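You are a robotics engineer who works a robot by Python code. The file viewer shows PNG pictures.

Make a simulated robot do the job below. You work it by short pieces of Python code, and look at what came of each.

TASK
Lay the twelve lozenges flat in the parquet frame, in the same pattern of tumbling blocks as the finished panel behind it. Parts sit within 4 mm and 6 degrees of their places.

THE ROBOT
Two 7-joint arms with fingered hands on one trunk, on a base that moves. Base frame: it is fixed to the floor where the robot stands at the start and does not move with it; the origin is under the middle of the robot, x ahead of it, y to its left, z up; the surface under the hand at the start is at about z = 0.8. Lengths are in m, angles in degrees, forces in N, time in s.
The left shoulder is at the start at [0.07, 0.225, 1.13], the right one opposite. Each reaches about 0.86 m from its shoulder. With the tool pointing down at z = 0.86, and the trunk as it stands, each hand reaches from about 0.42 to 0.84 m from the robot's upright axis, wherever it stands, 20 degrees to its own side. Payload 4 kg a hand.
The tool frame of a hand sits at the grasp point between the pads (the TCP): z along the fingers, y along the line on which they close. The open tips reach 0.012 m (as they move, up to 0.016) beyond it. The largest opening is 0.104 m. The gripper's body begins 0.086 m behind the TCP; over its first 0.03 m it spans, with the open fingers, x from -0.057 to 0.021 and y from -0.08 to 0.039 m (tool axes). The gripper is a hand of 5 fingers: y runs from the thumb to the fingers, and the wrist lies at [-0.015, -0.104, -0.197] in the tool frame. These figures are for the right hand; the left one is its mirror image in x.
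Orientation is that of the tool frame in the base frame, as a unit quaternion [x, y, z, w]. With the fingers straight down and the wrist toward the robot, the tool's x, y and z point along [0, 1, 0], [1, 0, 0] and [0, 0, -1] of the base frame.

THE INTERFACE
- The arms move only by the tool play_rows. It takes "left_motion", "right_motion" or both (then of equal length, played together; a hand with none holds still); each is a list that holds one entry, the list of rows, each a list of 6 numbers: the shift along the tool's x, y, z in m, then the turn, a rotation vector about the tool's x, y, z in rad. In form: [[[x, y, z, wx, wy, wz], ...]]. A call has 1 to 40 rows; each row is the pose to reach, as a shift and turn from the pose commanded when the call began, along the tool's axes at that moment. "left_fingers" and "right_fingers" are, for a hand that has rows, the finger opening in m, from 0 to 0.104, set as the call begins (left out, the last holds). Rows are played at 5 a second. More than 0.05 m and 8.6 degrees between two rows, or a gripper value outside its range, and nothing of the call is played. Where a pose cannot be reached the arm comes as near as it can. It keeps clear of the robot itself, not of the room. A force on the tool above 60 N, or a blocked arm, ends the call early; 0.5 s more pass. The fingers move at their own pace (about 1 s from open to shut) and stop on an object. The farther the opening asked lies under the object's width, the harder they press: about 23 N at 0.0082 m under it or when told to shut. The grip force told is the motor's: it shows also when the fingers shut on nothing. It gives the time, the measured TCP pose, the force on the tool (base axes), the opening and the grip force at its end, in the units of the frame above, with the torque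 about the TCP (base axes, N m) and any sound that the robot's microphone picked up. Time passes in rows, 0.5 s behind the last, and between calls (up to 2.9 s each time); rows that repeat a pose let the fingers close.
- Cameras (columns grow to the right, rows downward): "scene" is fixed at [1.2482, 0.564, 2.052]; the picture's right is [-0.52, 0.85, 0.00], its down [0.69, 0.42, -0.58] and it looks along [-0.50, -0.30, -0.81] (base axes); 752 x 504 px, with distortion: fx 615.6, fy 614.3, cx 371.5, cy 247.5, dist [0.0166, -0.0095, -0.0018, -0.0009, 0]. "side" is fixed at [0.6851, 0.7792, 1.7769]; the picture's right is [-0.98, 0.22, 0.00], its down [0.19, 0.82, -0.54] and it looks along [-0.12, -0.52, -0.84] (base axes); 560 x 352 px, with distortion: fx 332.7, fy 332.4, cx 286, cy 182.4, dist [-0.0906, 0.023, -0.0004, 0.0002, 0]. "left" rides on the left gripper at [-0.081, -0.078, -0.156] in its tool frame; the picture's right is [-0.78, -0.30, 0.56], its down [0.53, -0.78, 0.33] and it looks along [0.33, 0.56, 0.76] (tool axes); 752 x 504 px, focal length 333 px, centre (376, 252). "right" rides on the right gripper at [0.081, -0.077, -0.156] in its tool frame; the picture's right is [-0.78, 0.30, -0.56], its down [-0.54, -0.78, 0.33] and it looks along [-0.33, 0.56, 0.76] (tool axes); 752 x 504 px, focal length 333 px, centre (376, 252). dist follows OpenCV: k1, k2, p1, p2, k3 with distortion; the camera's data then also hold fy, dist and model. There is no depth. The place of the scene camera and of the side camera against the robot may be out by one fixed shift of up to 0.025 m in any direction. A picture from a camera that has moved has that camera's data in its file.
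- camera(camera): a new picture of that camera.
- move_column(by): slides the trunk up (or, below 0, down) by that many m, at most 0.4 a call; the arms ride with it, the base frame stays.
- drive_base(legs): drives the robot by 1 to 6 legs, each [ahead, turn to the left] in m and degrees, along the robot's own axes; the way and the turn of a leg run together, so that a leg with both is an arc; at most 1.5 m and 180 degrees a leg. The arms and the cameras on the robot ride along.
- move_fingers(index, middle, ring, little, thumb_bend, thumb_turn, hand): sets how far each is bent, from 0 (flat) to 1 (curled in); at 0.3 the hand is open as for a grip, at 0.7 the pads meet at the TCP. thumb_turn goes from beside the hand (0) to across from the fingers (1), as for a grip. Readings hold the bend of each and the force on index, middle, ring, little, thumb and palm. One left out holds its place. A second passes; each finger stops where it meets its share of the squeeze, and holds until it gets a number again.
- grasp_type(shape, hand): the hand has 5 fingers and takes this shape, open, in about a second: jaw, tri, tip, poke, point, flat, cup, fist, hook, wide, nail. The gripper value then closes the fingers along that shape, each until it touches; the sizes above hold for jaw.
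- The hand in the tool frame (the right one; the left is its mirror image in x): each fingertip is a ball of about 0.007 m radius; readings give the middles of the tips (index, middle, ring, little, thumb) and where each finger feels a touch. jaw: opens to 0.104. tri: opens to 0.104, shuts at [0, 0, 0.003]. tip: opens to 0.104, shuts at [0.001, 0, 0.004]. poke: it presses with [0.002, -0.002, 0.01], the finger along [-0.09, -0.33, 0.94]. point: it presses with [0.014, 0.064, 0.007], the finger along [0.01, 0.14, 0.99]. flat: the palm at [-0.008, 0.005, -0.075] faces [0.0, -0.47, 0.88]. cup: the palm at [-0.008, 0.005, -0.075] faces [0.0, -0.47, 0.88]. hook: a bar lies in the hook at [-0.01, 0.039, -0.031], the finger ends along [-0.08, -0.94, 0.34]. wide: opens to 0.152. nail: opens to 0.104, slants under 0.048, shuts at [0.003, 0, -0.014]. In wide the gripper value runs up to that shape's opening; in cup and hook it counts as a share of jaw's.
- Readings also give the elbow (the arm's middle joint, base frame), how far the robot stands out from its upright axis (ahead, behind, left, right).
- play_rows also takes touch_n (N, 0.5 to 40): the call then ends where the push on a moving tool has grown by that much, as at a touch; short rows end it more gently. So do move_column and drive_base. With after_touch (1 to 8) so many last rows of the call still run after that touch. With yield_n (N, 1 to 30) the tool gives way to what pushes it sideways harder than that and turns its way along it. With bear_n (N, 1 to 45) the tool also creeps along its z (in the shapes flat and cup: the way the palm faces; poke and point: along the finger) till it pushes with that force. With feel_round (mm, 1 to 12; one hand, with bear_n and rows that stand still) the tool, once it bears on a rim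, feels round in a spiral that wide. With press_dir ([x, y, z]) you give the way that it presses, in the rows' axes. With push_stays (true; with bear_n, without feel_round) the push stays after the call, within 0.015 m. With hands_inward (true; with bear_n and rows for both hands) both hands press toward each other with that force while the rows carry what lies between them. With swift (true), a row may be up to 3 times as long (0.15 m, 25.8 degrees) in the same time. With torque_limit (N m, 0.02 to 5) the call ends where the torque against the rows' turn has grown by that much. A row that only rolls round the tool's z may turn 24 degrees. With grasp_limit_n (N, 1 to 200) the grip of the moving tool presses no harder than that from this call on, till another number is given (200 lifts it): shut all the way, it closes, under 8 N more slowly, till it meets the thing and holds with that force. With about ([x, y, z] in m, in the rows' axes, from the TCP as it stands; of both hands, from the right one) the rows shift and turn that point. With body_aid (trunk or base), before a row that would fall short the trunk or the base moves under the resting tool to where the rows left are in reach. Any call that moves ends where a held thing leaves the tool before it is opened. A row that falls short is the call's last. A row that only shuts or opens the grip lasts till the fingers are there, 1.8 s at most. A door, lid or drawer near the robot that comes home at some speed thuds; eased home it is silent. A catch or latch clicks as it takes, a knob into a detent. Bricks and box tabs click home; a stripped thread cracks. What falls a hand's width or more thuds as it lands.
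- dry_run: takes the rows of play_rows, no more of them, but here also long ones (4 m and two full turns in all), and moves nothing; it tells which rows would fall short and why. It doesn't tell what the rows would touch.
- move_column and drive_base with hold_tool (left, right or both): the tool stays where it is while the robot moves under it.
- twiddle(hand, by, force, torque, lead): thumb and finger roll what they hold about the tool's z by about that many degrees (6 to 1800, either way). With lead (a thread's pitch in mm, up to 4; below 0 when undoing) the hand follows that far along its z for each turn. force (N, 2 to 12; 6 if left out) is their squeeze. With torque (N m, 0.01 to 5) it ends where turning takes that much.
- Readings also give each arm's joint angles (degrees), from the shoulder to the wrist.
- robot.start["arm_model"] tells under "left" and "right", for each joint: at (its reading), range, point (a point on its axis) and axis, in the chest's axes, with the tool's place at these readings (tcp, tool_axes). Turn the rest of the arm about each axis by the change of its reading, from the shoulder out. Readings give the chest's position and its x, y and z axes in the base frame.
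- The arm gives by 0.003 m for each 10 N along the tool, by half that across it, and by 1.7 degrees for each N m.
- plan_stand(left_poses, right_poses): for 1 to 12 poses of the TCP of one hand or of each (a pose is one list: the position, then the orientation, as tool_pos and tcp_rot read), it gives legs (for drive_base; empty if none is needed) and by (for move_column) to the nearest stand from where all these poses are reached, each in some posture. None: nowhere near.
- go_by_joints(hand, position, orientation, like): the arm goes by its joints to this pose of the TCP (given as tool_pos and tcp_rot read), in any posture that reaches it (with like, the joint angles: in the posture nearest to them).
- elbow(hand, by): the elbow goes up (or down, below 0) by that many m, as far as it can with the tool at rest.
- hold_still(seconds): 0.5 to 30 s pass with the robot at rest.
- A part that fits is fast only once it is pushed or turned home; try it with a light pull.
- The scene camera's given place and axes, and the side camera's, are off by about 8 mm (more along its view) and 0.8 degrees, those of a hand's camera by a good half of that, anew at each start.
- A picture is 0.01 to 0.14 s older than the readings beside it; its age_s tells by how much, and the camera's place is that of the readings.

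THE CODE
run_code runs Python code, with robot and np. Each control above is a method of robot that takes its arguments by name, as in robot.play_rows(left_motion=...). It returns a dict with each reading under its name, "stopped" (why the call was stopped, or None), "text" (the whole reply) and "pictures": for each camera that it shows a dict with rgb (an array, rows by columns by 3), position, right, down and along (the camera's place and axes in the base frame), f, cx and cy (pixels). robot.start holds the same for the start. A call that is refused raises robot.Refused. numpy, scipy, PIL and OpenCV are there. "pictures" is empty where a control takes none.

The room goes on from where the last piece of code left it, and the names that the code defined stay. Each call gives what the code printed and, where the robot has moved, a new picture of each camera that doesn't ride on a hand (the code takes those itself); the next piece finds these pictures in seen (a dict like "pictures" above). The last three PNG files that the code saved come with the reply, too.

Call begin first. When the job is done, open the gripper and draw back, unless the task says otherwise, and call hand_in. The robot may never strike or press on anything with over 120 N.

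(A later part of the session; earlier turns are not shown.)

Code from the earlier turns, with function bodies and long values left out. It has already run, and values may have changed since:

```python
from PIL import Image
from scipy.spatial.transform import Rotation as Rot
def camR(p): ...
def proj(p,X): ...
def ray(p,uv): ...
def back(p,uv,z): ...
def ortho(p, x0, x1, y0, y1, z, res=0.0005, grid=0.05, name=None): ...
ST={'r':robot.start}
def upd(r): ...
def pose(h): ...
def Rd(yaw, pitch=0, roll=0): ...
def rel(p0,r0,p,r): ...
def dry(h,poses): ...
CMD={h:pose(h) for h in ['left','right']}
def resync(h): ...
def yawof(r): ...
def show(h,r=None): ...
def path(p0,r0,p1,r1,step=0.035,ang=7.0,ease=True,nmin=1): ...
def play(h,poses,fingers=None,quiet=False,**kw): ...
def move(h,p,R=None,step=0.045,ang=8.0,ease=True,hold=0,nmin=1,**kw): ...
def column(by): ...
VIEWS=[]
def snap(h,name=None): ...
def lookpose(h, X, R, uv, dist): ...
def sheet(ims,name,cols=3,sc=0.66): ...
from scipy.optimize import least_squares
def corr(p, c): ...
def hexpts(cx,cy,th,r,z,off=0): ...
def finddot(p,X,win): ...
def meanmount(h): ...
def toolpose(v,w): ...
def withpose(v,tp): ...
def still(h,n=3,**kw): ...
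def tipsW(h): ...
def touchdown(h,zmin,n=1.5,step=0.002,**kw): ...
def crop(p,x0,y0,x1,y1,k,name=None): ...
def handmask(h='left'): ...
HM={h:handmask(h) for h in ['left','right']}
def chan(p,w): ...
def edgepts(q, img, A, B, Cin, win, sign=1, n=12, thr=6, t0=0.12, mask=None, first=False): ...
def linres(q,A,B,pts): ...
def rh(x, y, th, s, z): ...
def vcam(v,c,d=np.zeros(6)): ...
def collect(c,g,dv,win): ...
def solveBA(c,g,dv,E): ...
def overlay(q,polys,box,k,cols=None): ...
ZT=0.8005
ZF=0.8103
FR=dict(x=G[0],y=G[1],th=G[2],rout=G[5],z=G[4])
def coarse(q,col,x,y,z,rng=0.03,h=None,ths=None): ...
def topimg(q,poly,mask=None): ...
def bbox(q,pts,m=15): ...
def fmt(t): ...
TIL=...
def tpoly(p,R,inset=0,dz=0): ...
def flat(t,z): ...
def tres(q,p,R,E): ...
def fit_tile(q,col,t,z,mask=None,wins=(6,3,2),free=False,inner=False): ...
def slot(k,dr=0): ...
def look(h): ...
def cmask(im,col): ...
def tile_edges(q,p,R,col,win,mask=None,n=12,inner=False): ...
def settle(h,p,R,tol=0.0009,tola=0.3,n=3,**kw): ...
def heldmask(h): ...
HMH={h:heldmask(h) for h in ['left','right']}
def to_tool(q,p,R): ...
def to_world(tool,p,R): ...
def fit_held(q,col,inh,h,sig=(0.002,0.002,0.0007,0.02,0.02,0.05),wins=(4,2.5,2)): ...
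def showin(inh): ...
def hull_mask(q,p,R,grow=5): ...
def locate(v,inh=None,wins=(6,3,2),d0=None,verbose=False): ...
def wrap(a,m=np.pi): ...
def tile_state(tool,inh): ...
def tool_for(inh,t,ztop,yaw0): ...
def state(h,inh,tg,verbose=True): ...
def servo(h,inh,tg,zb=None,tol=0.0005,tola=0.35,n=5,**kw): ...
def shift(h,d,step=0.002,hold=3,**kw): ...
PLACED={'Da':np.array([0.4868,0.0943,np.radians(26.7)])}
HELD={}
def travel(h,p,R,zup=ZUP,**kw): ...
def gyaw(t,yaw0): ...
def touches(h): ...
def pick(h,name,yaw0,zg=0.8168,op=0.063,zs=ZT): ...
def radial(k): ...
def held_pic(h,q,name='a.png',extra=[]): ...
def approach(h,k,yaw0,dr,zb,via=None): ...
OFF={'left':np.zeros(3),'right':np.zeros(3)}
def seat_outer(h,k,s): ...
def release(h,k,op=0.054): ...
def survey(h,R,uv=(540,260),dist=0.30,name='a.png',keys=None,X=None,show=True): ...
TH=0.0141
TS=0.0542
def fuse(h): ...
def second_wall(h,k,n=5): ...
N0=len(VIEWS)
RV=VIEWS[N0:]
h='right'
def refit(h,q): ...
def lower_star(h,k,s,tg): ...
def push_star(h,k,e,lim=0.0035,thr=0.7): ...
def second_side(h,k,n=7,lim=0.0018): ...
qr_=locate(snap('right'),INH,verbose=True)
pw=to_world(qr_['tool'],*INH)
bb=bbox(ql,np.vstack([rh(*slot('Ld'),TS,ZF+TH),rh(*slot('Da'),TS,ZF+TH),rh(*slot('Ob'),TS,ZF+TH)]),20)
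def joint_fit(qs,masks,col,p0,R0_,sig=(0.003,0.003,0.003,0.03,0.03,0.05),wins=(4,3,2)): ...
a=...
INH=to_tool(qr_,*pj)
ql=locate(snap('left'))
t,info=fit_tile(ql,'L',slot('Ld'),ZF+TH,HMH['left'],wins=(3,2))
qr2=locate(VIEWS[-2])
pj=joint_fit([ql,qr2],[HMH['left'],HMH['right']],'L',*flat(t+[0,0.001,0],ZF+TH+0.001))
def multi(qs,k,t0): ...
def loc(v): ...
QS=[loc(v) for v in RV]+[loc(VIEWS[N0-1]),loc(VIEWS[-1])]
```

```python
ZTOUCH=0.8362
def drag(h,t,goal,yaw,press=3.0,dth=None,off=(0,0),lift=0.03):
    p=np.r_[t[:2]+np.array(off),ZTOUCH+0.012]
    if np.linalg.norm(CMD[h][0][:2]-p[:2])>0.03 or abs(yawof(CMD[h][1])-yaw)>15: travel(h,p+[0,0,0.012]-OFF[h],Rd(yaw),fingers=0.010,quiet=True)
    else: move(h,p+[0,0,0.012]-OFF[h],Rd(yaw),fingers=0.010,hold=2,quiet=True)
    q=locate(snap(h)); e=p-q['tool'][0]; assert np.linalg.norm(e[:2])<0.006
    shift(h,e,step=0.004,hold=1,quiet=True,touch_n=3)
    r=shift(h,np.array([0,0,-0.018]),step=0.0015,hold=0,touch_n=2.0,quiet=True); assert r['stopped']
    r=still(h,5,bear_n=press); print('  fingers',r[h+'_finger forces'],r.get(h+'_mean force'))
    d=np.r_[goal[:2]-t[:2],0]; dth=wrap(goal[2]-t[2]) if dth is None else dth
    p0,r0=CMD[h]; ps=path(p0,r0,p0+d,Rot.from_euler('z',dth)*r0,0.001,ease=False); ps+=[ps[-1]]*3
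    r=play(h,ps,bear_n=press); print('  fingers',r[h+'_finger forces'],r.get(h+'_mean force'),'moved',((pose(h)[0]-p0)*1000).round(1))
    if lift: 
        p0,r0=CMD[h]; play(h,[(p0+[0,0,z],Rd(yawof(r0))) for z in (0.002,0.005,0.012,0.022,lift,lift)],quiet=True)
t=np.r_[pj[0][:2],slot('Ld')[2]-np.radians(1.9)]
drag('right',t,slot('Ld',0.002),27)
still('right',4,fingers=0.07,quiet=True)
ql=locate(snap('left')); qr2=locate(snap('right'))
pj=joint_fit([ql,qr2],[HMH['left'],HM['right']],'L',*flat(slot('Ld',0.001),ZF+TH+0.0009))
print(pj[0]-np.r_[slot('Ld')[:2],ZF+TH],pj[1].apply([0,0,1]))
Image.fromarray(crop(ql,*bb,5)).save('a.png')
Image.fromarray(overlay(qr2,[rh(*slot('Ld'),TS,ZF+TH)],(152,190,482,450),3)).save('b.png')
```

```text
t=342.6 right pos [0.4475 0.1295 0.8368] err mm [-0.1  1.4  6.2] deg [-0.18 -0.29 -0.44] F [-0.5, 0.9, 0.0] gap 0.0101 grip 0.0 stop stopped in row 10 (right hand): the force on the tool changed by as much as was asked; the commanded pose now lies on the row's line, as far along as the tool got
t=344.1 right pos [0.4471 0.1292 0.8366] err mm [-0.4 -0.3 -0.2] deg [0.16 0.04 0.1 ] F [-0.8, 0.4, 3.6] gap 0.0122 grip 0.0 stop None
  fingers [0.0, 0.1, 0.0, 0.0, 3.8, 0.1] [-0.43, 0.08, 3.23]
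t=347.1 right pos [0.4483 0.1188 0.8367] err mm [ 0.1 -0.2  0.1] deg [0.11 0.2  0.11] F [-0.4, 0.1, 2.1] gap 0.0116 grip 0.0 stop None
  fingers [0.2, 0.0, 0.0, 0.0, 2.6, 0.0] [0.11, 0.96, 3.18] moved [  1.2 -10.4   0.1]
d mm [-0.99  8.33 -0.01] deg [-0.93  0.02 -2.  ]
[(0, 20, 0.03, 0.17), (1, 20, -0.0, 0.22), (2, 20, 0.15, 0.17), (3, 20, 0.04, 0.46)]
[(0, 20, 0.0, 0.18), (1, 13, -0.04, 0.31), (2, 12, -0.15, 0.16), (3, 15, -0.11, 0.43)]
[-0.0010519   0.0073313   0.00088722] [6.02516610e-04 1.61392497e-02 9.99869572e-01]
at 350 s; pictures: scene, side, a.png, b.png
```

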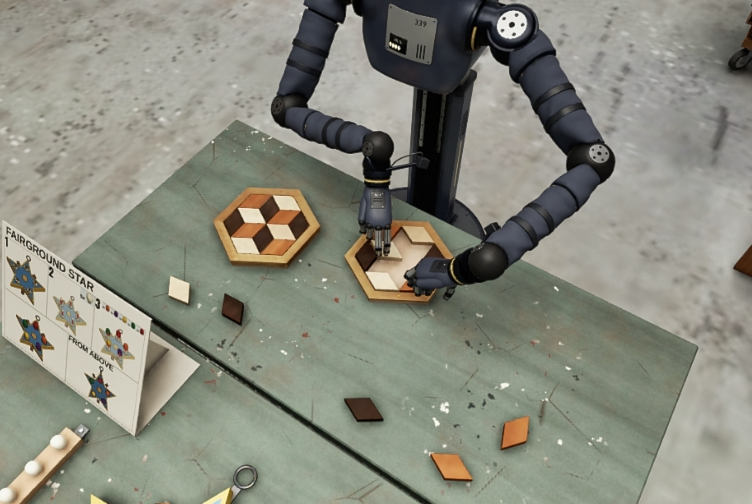

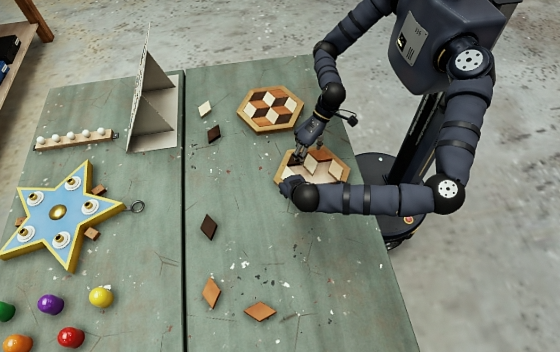

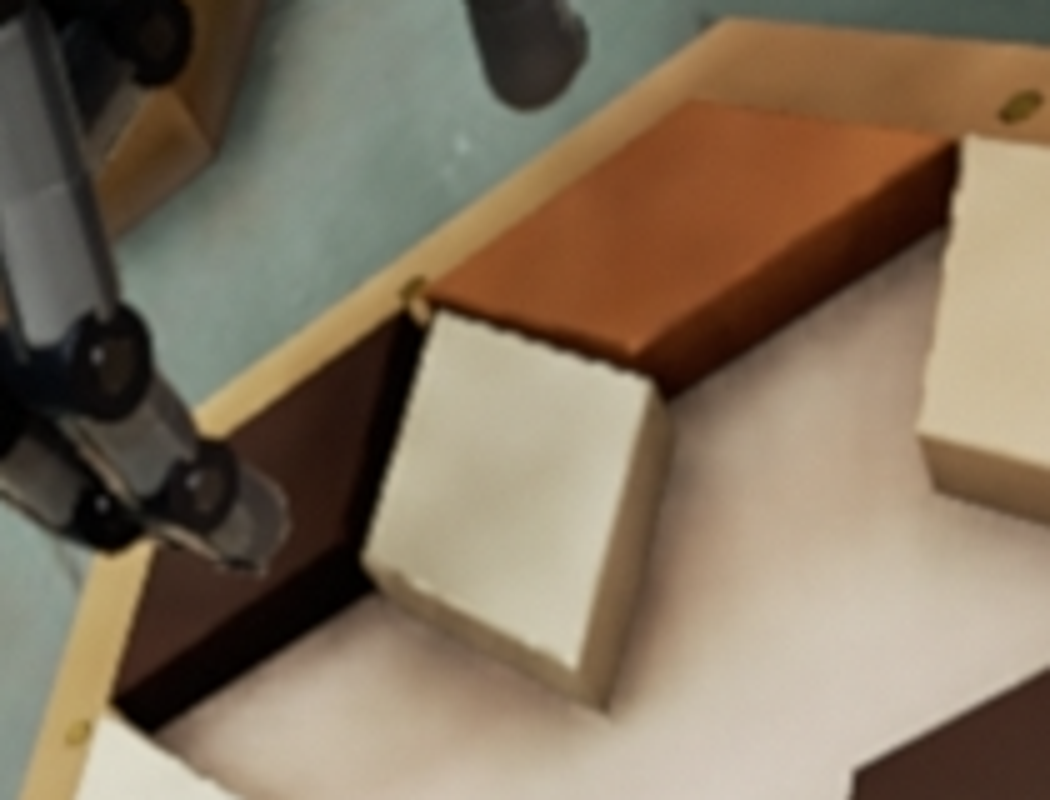

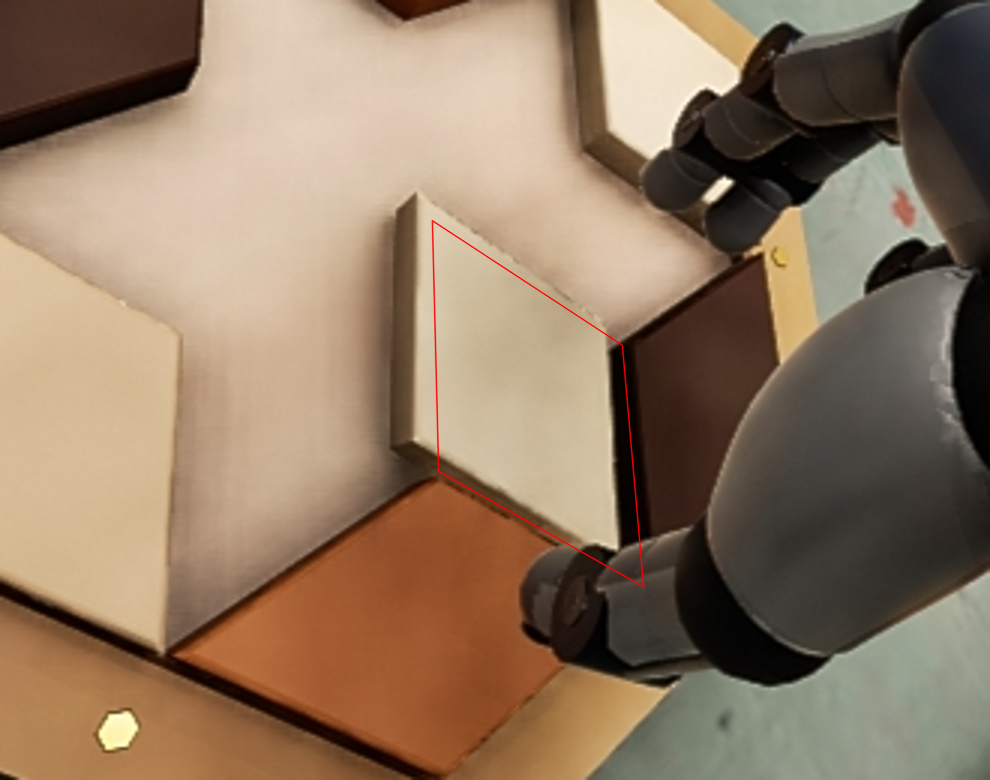

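```python
travel('left',(0.54,0.44,0.96),Rd(-20),quiet=True)
def finger_pose(h,X,R):
    ft=np.array(ST['r'][h+'_fingertips']); m=(ft[0]+ft[1])/2
    return np.asarray(X)-R.apply(m)
def fingers_at(h,q):
    ft=np.array(ST['r'][h+'_fingertips']); return q['tool'][0]+q['tool'][1].apply((ft[0]+ft[1])/2)
h='right'
t=np.r_[pj[0][:2],slot('Ld')[2]-np.radians(2)]
d=np.array([np.cos(t[2]),np.sin(t[2])]); d=d if d@radial('Ld')>0 else -d
yw=np.degrees(np.arctan2(-d[1],-d[0])); R=Rd(yw,20); print(yw)
tip=t[:2]-d*TS*np.sqrt(3)/2
still(h,3,fingers=0.05,quiet=True)
X=np.r_[tip-d*0.009,ZF+0.0105]
travel(h,finger_pose(h,X+[0,0,0.025],R),R,quiet=True)
q=locate(snap(h),verbose=True); e=X-fingers_at(h,q); print(e)
r=shift(h,e,step=0.003,hold=2,touch_n=2.5)
q=locate(snap(h),verbose=True); print((fingers_at(h,q)-X)*1000, tipsW(h)[[0,1,4]].round(4))
Image.fromarray(overlay(q,[rh(*slot('Ld'),TS,ZF+TH)],(222,180,502,440),4)).save('a.png')
```

```text
84.70073456869491
  loc [-0.29  0.2   0.57] [ 0.05  0.   -0.01] [(1, 17, -0.05), (2, 24, 0.03), (3, 24, -0.03), (4, 24, 0.04), (5, 14, -0.02)]
[-0.00059404 -0.00021559 -0.02435031]
t=362.3 right pos [0.4472 0.1546 0.8364] err mm [-0.  -0.2  0. ] deg [-0.19 -0.04 -0.28] F [0.1, -0.2, -0.4] gap 0.0501 grip 0.0 stop None
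  loc [-0.04 -0.26 -0.21] [ 0.1   0.   -0.08] [(1, 17, -0.05), (2, 24, 0.03), (3, 24, -0.07), (4, 18, 0.02), (5, 21, -0.01)]
[-0.25955089 -0.73819197  0.37175   ] [[0.4415 0.1841 0.8217]
 [0.4592 0.1824 0.8211]
 [0.4444 0.1228 0.845 ]]
at 362 s; pictures: scene, side, a.png
```

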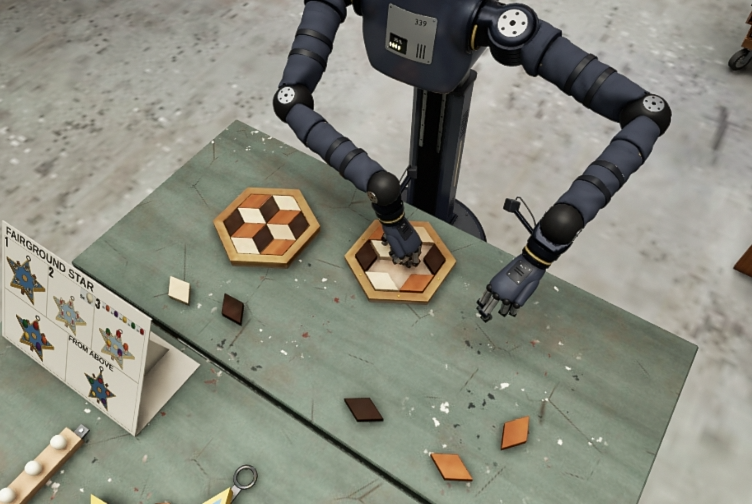

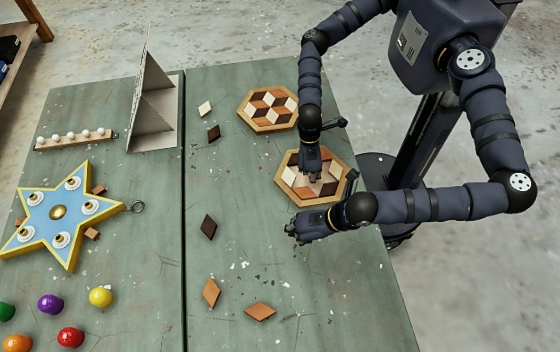

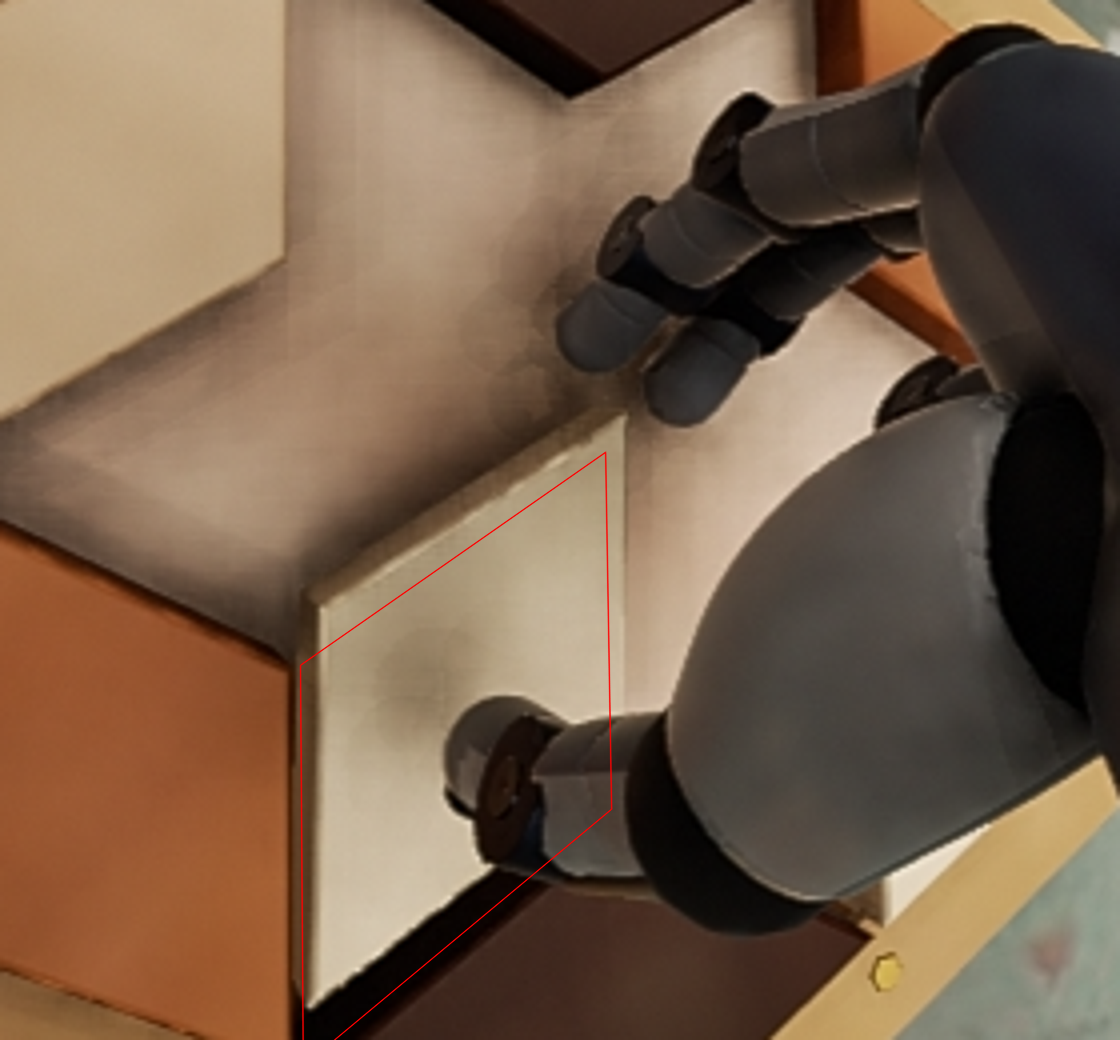

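```python
d=radial('Ld')
r=shift(h,np.r_[d*0.016,0],step=0.002,hold=3,touch_n=2.5)
tt=t.copy(); tt[:2]+=d*0.005
for i in range(7):
    q=locate(snap(h)); tt,info=fit_tile(q,'L',tt,ZF+TH+0.0009,HMH[h],wins=(4,3,2)); F=np.array(ST['r'][h+'_mean force'])
    print(((tt-slot('Ld'))[:2]*1000).round(2),np.degrees(wrap(tt[2]-slot('Ld')[2])).round(2),F,ST['r'][h+'_finger forces'],info)
    if -F[:2]@d>1.2: break
    shift(h,np.r_[d*0.0015,0],hold=4,quiet=True)
Image.fromarray(overlay(q,[rh(*slot('Ld'),TS,ZF+TH)],(222,200,502,470),4)).save('a.png')
```

```text
t=364.7 right pos [0.4481 0.1391 0.8357] err mm [ 1.8  0.3 -0.7] deg [-0.19 -0.06 -0.39] F [-0.5, 0.0, 0.2] gap 0.0502 grip 0.1 stop None
[-1.33  1.45] -0.79 [-0.56 -0.28  0.11] [0.1, 0.2, 0.1, 0.0, 0.0, 0.0] {'n': [(0, 12, -0.14), (1, 12, -0.02), (2, 6, -0.24), (3, 7, -0.81)], 'rms': 0.23}
[-1.02  0.64] -0.23 [-0.27  0.07 -0.17] [0.2, 0.1, 0.1, 0.0, 0.0, 0.0] {'n': [(0, 12, -0.11), (1, 12, -0.04), (2, 5, -0.29), (3, 6, -0.31)], 'rms': 0.17}
[-0.66 -0.76] -0.17 [-0.07  0.69  0.33] [0.3, 0.2, 0.1, 0.0, 0.1, 0.1] {'n': [(0, 12, -0.03), (1, 12, -0.02), (2, 5, -0.08), (3, 7, -0.04)], 'rms': 0.07}
[-0.76 -0.92] -0.07 [0.13 1.07 0.1 ] [0.7, 0.8, 0.0, 0.1, 0.0, 0.0] {'n': [(0, 12, -0.1), (1, 12, -0.15), (2, 5, -0.05), (3, 8, -0.51)], 'rms': 0.21}
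[-0.71 -1.11] -0.04 [ 0.15  1.76 -0.29] [1.8, 1.8, 0.0, 0.0, 0.0, 0.0] {'n': [(0, 12, -0.11), (1, 12, -0.05), (2, 5, -0.15), (3, 7, -0.16)], 'rms': 0.15}
at 369 s; pictures: scene, side, a.png
```

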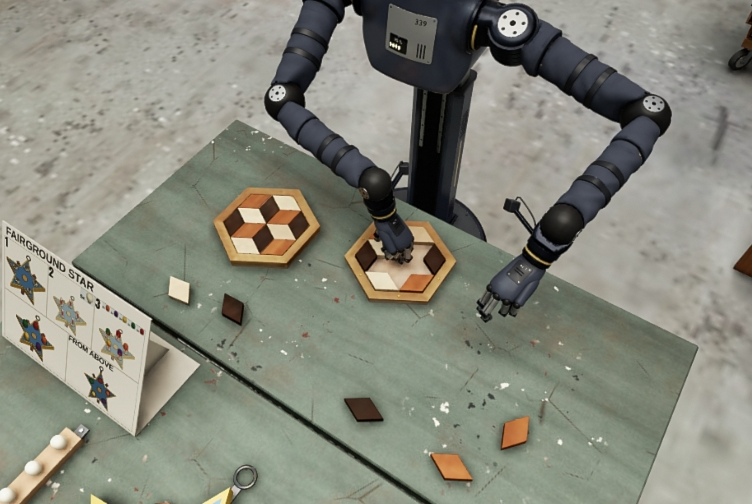

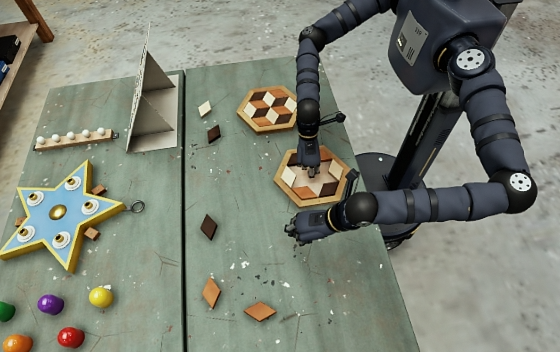

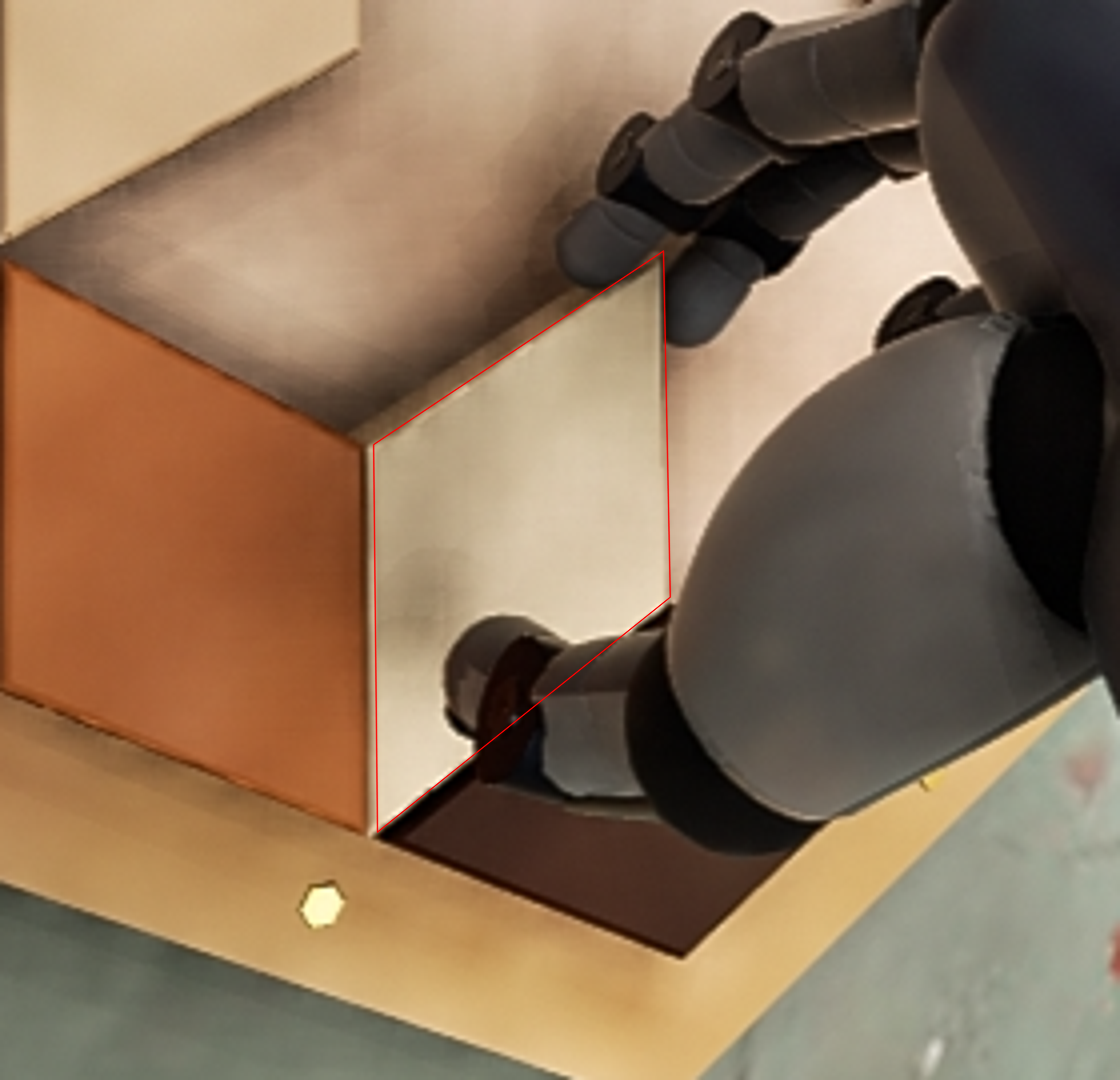

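```python
PLACED['Ld']=tt.copy()
shift(h,np.r_[-d*0.006,0],step=0.002,hold=0,quiet=True)
shift(h,np.array([0,0,0.04]),step=0.008,hold=0,quiet=True)
move(h,CMD[h][0]+[0,0,0.04],Rd(80),quiet=True)
travel('right',(0.55,-0.12,1.03),Rd(10),fingers=0.063,quiet=True)
travel('left',(0.55,0.36,1.03),Rd(10),fingers=0.063,quiet=True)
for k in ['O3','O4','D3','D4','L3']:
    t_,sc=coarse(seen['scene'],k[0],TIL[k][0]+0.025,TIL[k][1]+0.011,ZT+TH); print(k,fmt(TIL[k]),fmt(t_),sc)
L=[list(np.r_[TIL[k][:2],0.816])+list(Rd(y).as_quat()) for k,y in [('O3',45),('O4',30),('D3',33)]]
Rr=[list(np.r_[TIL[k][:2],0.816])+list(Rd(y).as_quat()) for k,y in [('D4',3),('L3',6)]]
print(robot.plan_stand(left_poses=L,right_poses=Rr)['text'])
```

```text
O3 (0.7070,0.5820,165.00°) (0.7320,0.5920,168.00°) 0.9348965
O4 (0.8370,0.5010,90.00°) (0.8620,0.5120,90.00°) 0.93400055
D3 (0.8270,0.2910,93.00°) (0.8520,0.3020,93.00°) 0.8862097
D4 (0.7780,-0.0930,63.00°) (0.8030,-0.0820,63.00°) 0.88647217
L3 (0.8020,-0.2340,66.00°) (0.8270,-0.2240,66.00°) 0.9210455
legs: [[0.0, 33.7], [0.2704, 0.0], [0.0, -33.7]]
by: 0.0
at 379 s; pictures: scene, side
```

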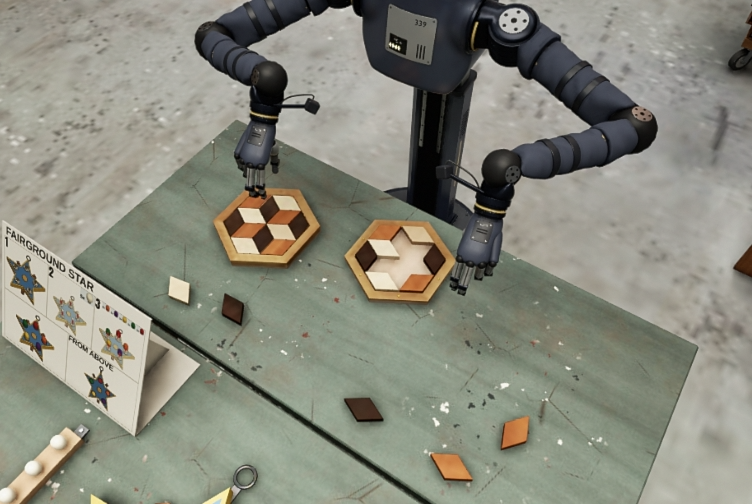

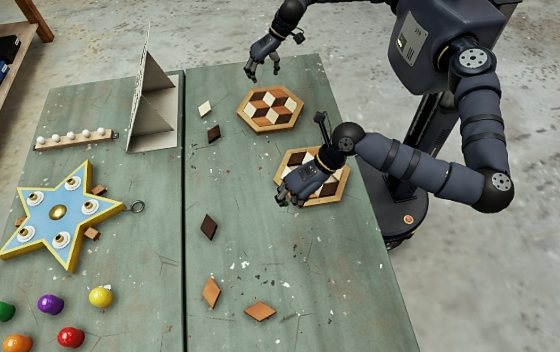

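```python
r=upd(robot.drive_base(legs=[[0.14,0]],touch_n=10)); print(r['stopped'],r['robot x, y, heading'],r['stands out'])
for hh in CMD: resync(hh)
column(-0.08)
for hh in CMD: resync(hh)
for hh,k,y in [('left','O3',45),('left','O4',30),('left','D3',33),('right','D4',3),('right','L3',6)]:
    print(k,dry(hh,[(np.r_[TIL[k][:2],0.9],Rd(y)),(np.r_[TIL[k][:2],0.816],Rd(y))])['text'].split('\n')[0])
q=look('left'); Image.fromarray(overlay(q,[hexpts(FR['x'],FR['y'],FR['th'],FR['rout'],FR['z'])],(0,0,752,504),1)).save('a.png')
q=look('right'); Image.fromarray(overlay(q,[hexpts(FR['x'],FR['y'],FR['th'],FR['rout'],FR['z'])],(0,0,752,504),1)).save('b.png')
```

```text
None [0.1431, -0.0029, 0.0] [0.621, 0.27, 0.604, 0.496]
t=384.0 left pos [0.6926 0.3617 0.9521] err mm [-1.6  0.7  1.3] deg [-0.07 -0.09  0.  ] F [-0.6, -0.3, 0.6] gap 0.0627 grip 0.1 stop None
t=384.0 right pos [ 0.6922 -0.1209  0.9514] err mm [ 1.2 -1.3  0.6] deg [0.07 0.09 0.  ] F [1.1, -0.5, 0.1] gap 0.0611 grip 0.1 stop None
[0.143, 0.0002, 1.1525]
O3 every row is in reach
O4 every row is in reach
D3 every row is in reach
D4 every row is in reach
L3 every row is in reach
at 384 s; pictures: scene, side, a.png, b.png
```

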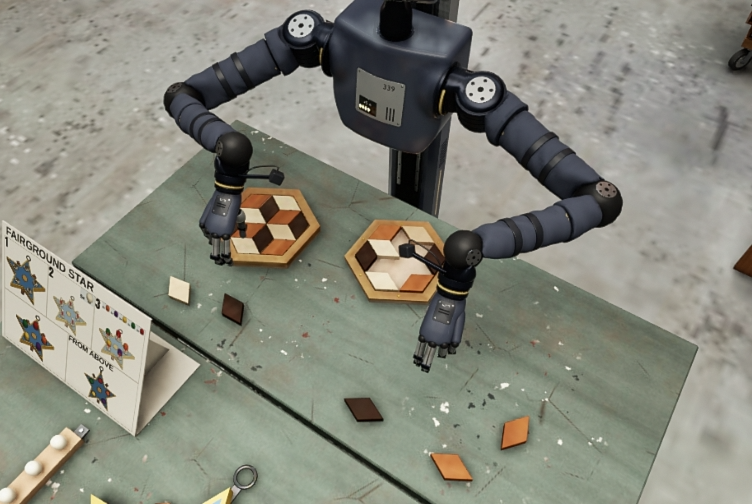

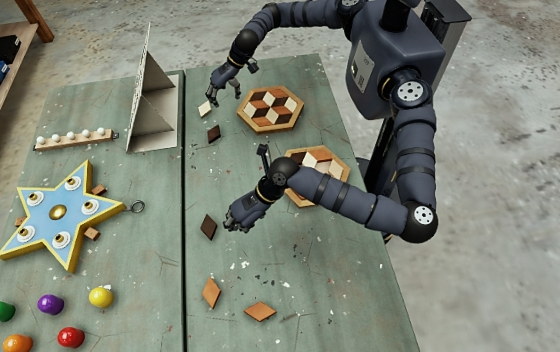

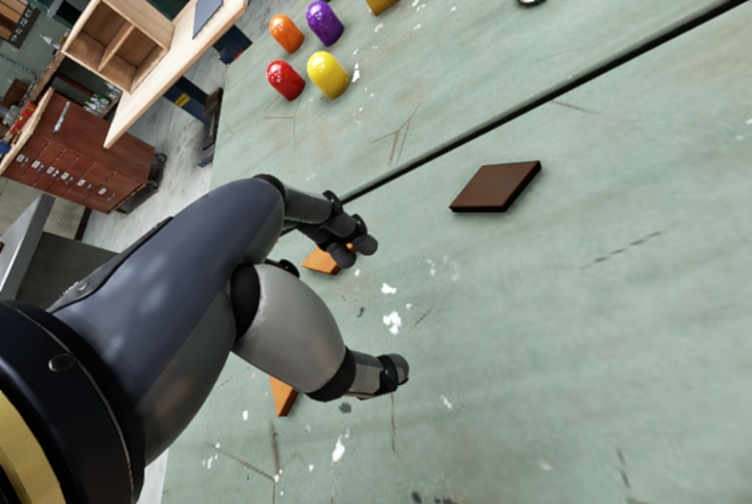

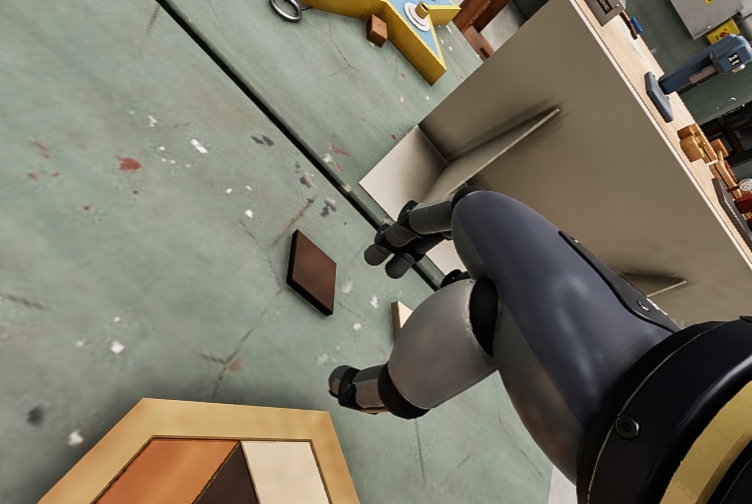

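```python
def putdown(h,t,yaw0):
    inh=HELD[h]['inh']; name=HELD[h]['name']
    p,R=tool_for(inh,t,ZT+TH+0.008,yaw0)
    travel(h,p,R,quiet=True)
    r=shift(h,np.array([0,0,-0.013]),step=0.0015,hold=0,touch_n=2.0,quiet=True)
    still(h,3,fingers=0.063,quiet=True)
    shift(h,np.array([0,0,0.045]),step=0.012,hold=2,quiet=True)
    q=look(h); t2,info=fit_tile(q,name[0],t,ZT+TH,HMH[h]); print(name,'staged',fmt(t2),info); TIL[name]=t2; HELD.pop(h)
h='right'
travel('left',(0.66,0.50,0.95),Rd(20),quiet=True)
INH=pick(h,'D4',3,zg=0.818); fuse(h)
putdown(h,np.array([0.665,0.135,np.radians(90)]),30)
```

```text
D4 (0.7660,-0.1000,60.84°) 0.58 {'n': [(0, 12, -0.37), (1, 9, -0.1), (3, 12, -0.01)], 'rms': 0.31}
  corr [  0.5  -2.  -19.4] {'n': [(0, 12, 0.95), (1, 3, 0.14), (2, 5, 0.15), (3, 12, 0.04)], 'rms': 0.14}
t=393.1 right pos [ 0.7662 -0.1002  0.8198] err mm [-0.7  2.6  0.4] deg [0.01 0.18 0.1 ] F [-0.2, 0.0, 0.3] gap 0.0431 grip 8.1 stop None
  in hand mm [1.37 2.48 5.09] normal [ 0.    -0.002 -1.   ] long [ 0.877  0.48  -0.001]
   {'n': [(0, 12, 0.15), (1, 2, 1.63), (2, 6, 0.93), (3, 11, 0.08)], 'rms': 0.39} [3.4, 3.7, 0.0, 0.1, 6.9, 0.0] [[0.0081, 0.0223, 0.0042], [-0.0072, 0.0236, 0.0038], None, None, [0.0, -0.0237, 0.0037]]
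  held d mm [-1.65 -0.02  0.97] deg [ 0.65 -2.   -0.35] [(0, 20, 0.13), (1, 3, 0.25), (2, 10, 0.09), (3, 20, 0.13)]
   [3.1, 3.6, 0.0, 0.0, 6.5, 0.1] [[0.0085, 0.0229, 0.0036], [-0.008, 0.023, 0.0034], None, None, [-0.0008, -0.0244, 0.0047]]
  touch y -0.73 cam 2.48
t=400.9 right pos [0.6619 0.1343 0.8187] err mm [-1.6  1.7  4. ] deg [ 0.06  0.1  -0.13] F [0.7, -0.5, 1.2] gap 0.0411 grip 8.3 stop stopped in row 8 (right hand): the force on the tool changed by as much as was asked; the commanded pose now lies on the row's line, as far along as the tool got
D4 staged (0.6620,0.1341,88.26°) {'n': [(0, 12, 0.02), (1, 6, -0.01), (2, 4, 0.0), (3, 12, -0.01)], 'rms': 0.05}
at 404 s; pictures: scene, side, a.png
```

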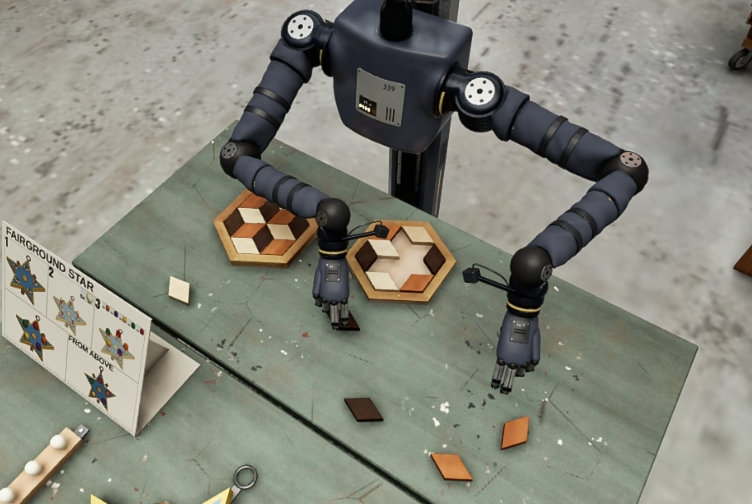

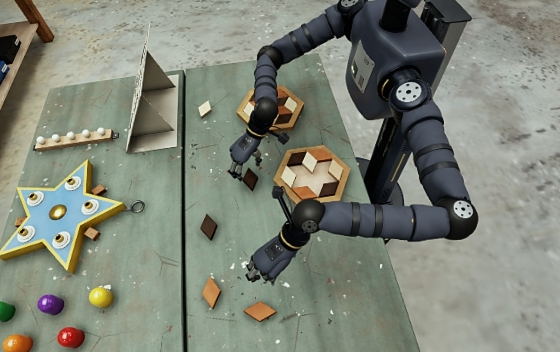

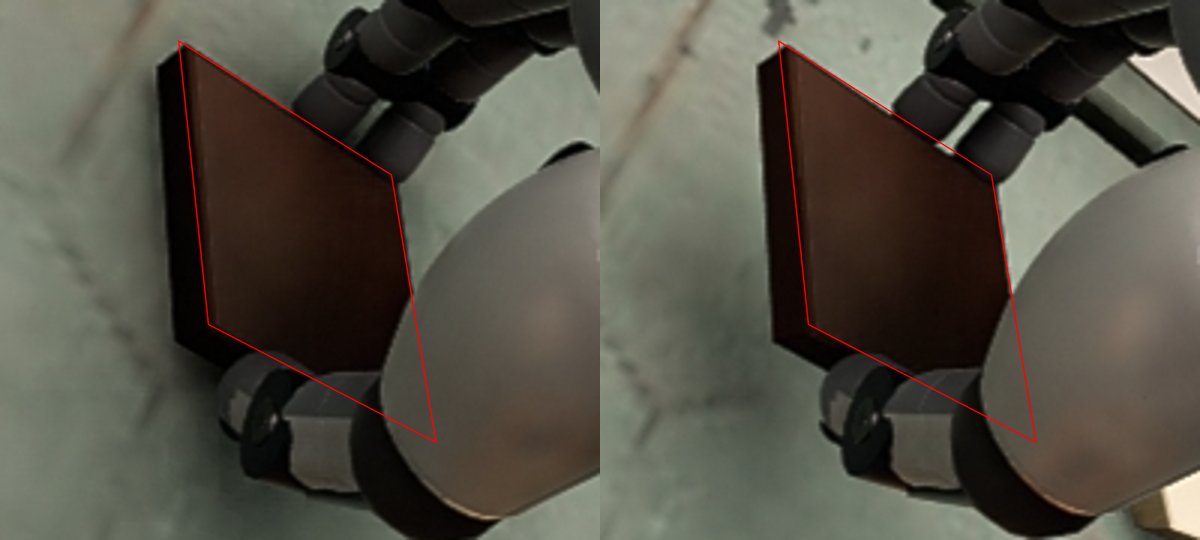

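```python
TIL['L3'][:2]+=[-0.014,-0.006]
INH=pick('right','L3',6,zg=0.817); fuse('right')
putdown('right',np.array([0.67,0.02,np.radians(90)]),30)
travel('right',(0.64,-0.2,0.97),Rd(10),quiet=True)
INH=pick('left','D3',33,zg=0.818); fuse('left')
putdown('left',np.array([0.665,0.255,np.radians(90)]),30)
```

```text
L3 (0.7887,-0.2413,66.14°) 0.75 {'n': [(0, 12, 0.05), (1, 6, 0.35), (2, 4, 0.36), (3, 12, 0.15)], 'rms': 0.18}
  corr [  0.8   0.4 -19.4] {'n': [(0, 12, 0.11), (1, 4, 1.08), (2, 6, 0.62), (3, 12, 0.12)], 'rms': 0.18}
t=413.7 right pos [ 0.7903 -0.2405  0.8177] err mm [1.7 0.1 1.2] deg [ 0.24 -0.04  0.1 ] F [0.4, -0.4, -0.1] gap 0.0414 grip 8.1 stop None
  in hand mm [-0.06 -0.55  3.01] normal [ 0.002 -0.    -1.   ] long [0.858 0.513 0.002]
   {'n': [(0, 12, 0.01), (1, 2, 0.06), (2, 6, 1.28), (3, 12, -0.02)], 'rms': 0.2} [3.4, 4.2, 0.1, 0.0, 7.4, 0.0] [[0.0083, 0.021, 0.0033], [-0.0094, 0.0207, 0.0037], None, None, [0.0002, -0.0256, 0.0023]]
  held d mm [-0.93  0.32  2.1 ] deg [0.2  1.42 0.26] [(0, 20, 0.09), (1, 2, 0.08), (2, 6, 0.66), (3, 20, 0.01)]
   [3.4, 4.2, 0.0, 0.0, 7.4, 0.0] [[0.0089, 0.0222, 0.0035], [-0.0093, 0.0201, 0.0047], None, None, [-0.0001, -0.0259, 0.0031]]
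  touch y -2.37 cam -0.55
t=422.2 right pos [0.6717 0.0193 0.8162] err mm [ 1.3 -1.   3.6] deg [-0.17 -0.3  -0.21] F [-0.6, -0.2, 0.6] gap 0.0413 grip 7.8 stop stopped in row 9 (right hand): the force on the tool changed by as much as was asked; the commanded pose now lies on the row's line, as far along as the tool got
L3 staged (0.6702,0.0189,90.87°) {'n': [(0, 12, 0.08), (1, 7, 0.49), (2, 4, 0.75), (3, 12, 0.19)], 'rms': 0.2}
D3 (0.8231,0.2857,91.83°) 0.86 {'n': [(0, 6, 0.29), (1, 12, 0.24), (2, 12, 0.1), (3, 12, 0.21)], 'rms': 0.18}
  corr [ -0.5   0.6 -16.9] {'n': [(0, 7, 0.06), (1, 8, 0.16), (2, 12, 0.07), (3, 12, 0.08)], 'rms': 0.08}
t=436.2 left pos [0.8226 0.2853 0.8186] err mm [-1.2 -1.2 -1.4] deg [-0.01  0.19 -0.22] F [0.9, -0.4, -0.5] gap 0.041 grip 7.4 stop None
  in hand mm [-0.14 -0.31  3.99] normal [-0.004  0.002 -1.   ] long [ 0.866  0.5   -0.002]
   {'n': [(0, 2, 0.97), (1, 9, 0.06), (2, 12, 0.03), (3, 8, 0.39)], 'rms': 0.08} [4.3, 4.1, 0.1, 0.1, 8.2, 0.0] [[-0.0086, 0.0221, 0.0045], [0.0081, 0.0214, 0.0044], None, None, [0.0004, -0.0254, 0.0029]]
  held d mm [-0.59 -0.33  0.76] deg [-0.46 -0.67  0.04] [(0, 3, 0.15), (1, 14, -0.03), (2, 20, 0.03), (3, 15, -0.2)]
   [4.0, 4.0, 0.0, 0.1, 8.0, 0.0] [[-0.0094, 0.0221, 0.0038], [0.0073, 0.0221, 0.0037], None, None, [0.0, -0.0257, 0.0028]]
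  touch y -1.8 cam -0.31
t=443.7 left pos [0.6649 0.2556 0.8177] err mm [-0.3  0.3  4.1] deg [-0.13  0.47 -0.14] F [-0.4, -0.1, 0.0] gap 0.0409 grip 7.8 stop stopped in row 7 (left hand): the force on the tool changed by as much as was asked; the commanded pose now lies on the row's line, as far along as the tool got
D3 staged (0.6627,0.2548,89.73°) {'n': [(0, 6, 0.43), (1, 12, 0.5), (2, 12, 0.1), (3, 12, 0.27)], 'rms': 0.25}
at 447 s; pictures: scene, side, a.png
```

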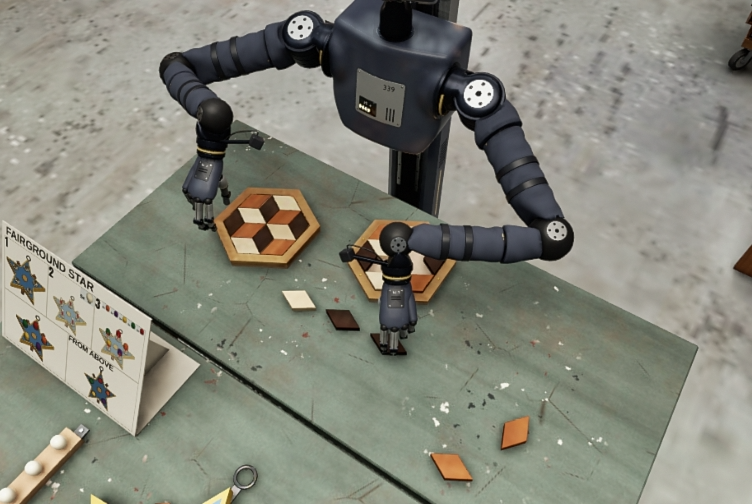

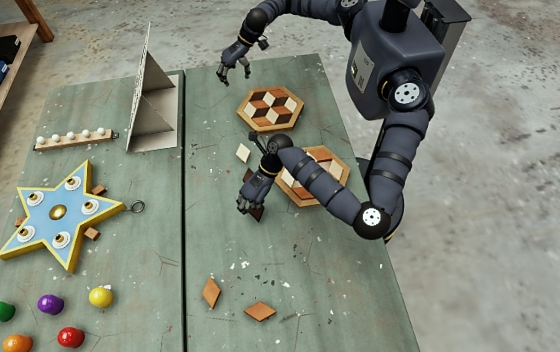

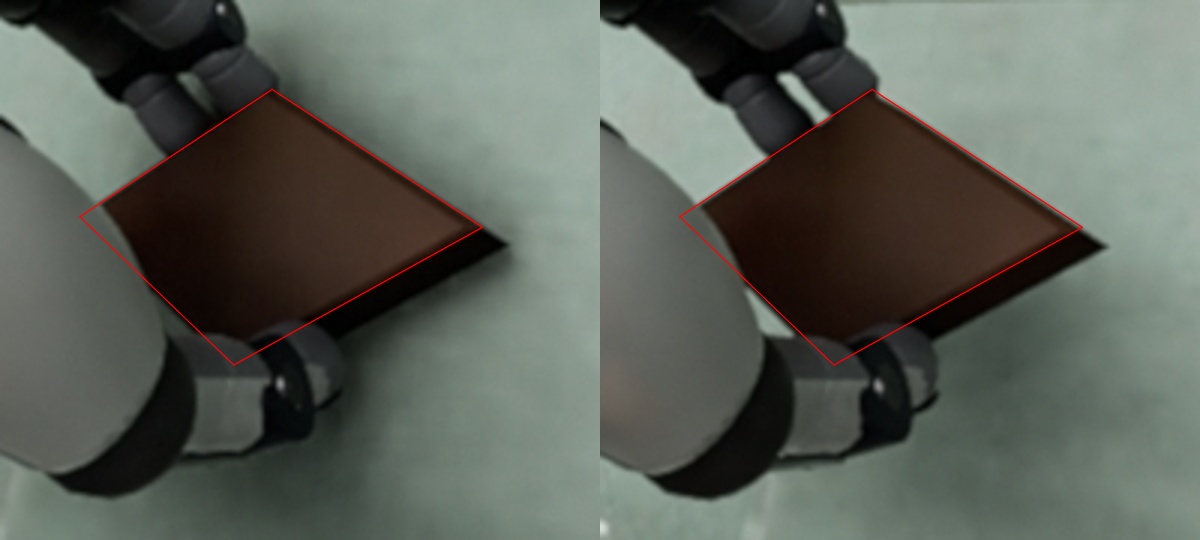

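```python
assert not HELD
INH=pick('left','O4',30,zg=0.818); fuse('left')
putdown('left',np.array([0.65,0.375,np.radians(90)]),30)
INH=pick('left','O3',45,zg=0.818); fuse('left')
putdown('left',np.array([0.58,0.48,np.radians(150)]),30)
```

```text
O4 (0.8367,0.4951,87.37°) 0.93 {'n': [(0, 6, -0.1), (1, 12, -0.01), (2, 12, -0.05), (3, 12, 0.0)], 'rms': 0.14}
  corr [  2.    0.3 -18.2] {'n': [(0, 9, -0.17), (1, 9, 0.06), (2, 12, -0.03), (3, 12, 0.09)], 'rms': 0.17}
t=455.6 left pos [0.8391 0.4945 0.8179] err mm [ 0.9 -1.   1.1] deg [ 0.14 -0.4  -0.09] F [-0.8, 0.3, 0.3] gap 0.0414 grip 7.7 stop None
  in hand mm [ 0.14 -2.36  3.11] normal [-0.005  0.007 -1.   ] long [ 0.876  0.483 -0.001]
   {'n': [(1, 8, 0.09), (2, 12, 0.04), (3, 10, 0.07)], 'rms': 0.12} [3.2, 4.8, 0.0, 0.1, 7.9, 0.0] [[-0.009, 0.0213, 0.0038], [0.0091, 0.0199, 0.0034], None, None, [-0.0008, -0.0265, 0.0028]]
  held d mm [ 0.03 -0.2  -0.07] deg [-0.34  0.09 -0.01] [(1, 13, 0.07), (2, 20, 0.0), (3, 16, 0.03)]
   [3.1, 4.4, 0.1, 0.0, 7.5, 0.0] [[-0.0089, 0.0216, 0.0034], [0.0086, 0.0197, 0.0033], None, None, [-0.0006, -0.0269, 0.0028]]
  touch y -3.12 cam -2.36
t=463.4 left pos [0.6523 0.3754 0.8168] err mm [ 0.2 -0.6  4.1] deg [-0.12 -0.2  -0.03] F [-0.1, 0.3, -0.1] gap 0.0411 grip 7.8 stop stopped in row 8 (left hand): the force on the tool changed by as much as was asked; the commanded pose now lies on the row's line, as far along as the tool got
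O4 staged (0.6487,0.3739,89.30°) {'n': [(0, 5, -0.24), (1, 12, 0.01), (2, 12, -0.11), (3, 12, 0.15)], 'rms': 0.27}
O3 (0.7099,0.5777,166.66°) 0.82 {'n': [(0, 7, 0.4), (1, 12, 0.1), (2, 12, 0.21), (3, 6, 0.9)], 'rms': 0.22}
  corr [  0.3  -0.4 -17.7] {'n': [(0, 2, 0.48), (1, 12, 0.09), (2, 12, 0.1), (3, 7, 0.81)], 'rms': 0.15}
t=474.7 left pos [0.7085 0.5771 0.8186] err mm [-1.7 -0.1  1.5] deg [ 0.27 -0.15 -0.26] F [0.0, 0.1, -0.8] gap 0.0414 grip 7.6 stop None
  in hand mm [ 0.68 -0.79  3.79] normal [-0.004  0.001 -1.   ] long [ 0.865 -0.501 -0.004]
   {'n': [(1, 12, 0.07), (2, 11, -0.03), (3, 5, 0.77)], 'rms': 0.16} [3.8, 4.2, 0.0, 0.1, 7.9, 0.1] [[-0.0087, 0.0222, 0.0041], [0.0076, 0.0223, 0.004], None, None, [0.0004, -0.025, 0.0028]]
  held d mm [ 0.01  0.05 -0.02] deg [-0.89  1.39  1.03] [(0, 2, -0.12), (1, 20, 0.02), (2, 18, 0.04), (3, 8, 0.02)]
   [3.9, 4.1, 0.0, 0.0, 7.9, 0.0] [[-0.009, 0.022, 0.0036], [0.0084, 0.0219, 0.0048], None, None, [0.0001, -0.0255, 0.003]]
  touch y -1.78 cam -0.79
t=481.9 left pos [0.58   0.4806 0.8184] err mm [-1.   0.8  5. ] deg [ 0.11  0.2  -0.07] F [-0.3, 0.4, 1.6] gap 0.0408 grip 8.4 stop stopped in row 8 (left hand): the force on the tool changed by as much as was asked; the commanded pose now lies on the row's line, as far along as the tool got
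O3 staged (0.5796,0.4816,150.25°) {'n': [(0, 5, 0.18), (1, 12, 0.08), (2, 12, 0.08), (3, 6, 0.42)], 'rms': 0.11}
at 485 s; pictures: scene, side, a.png
```

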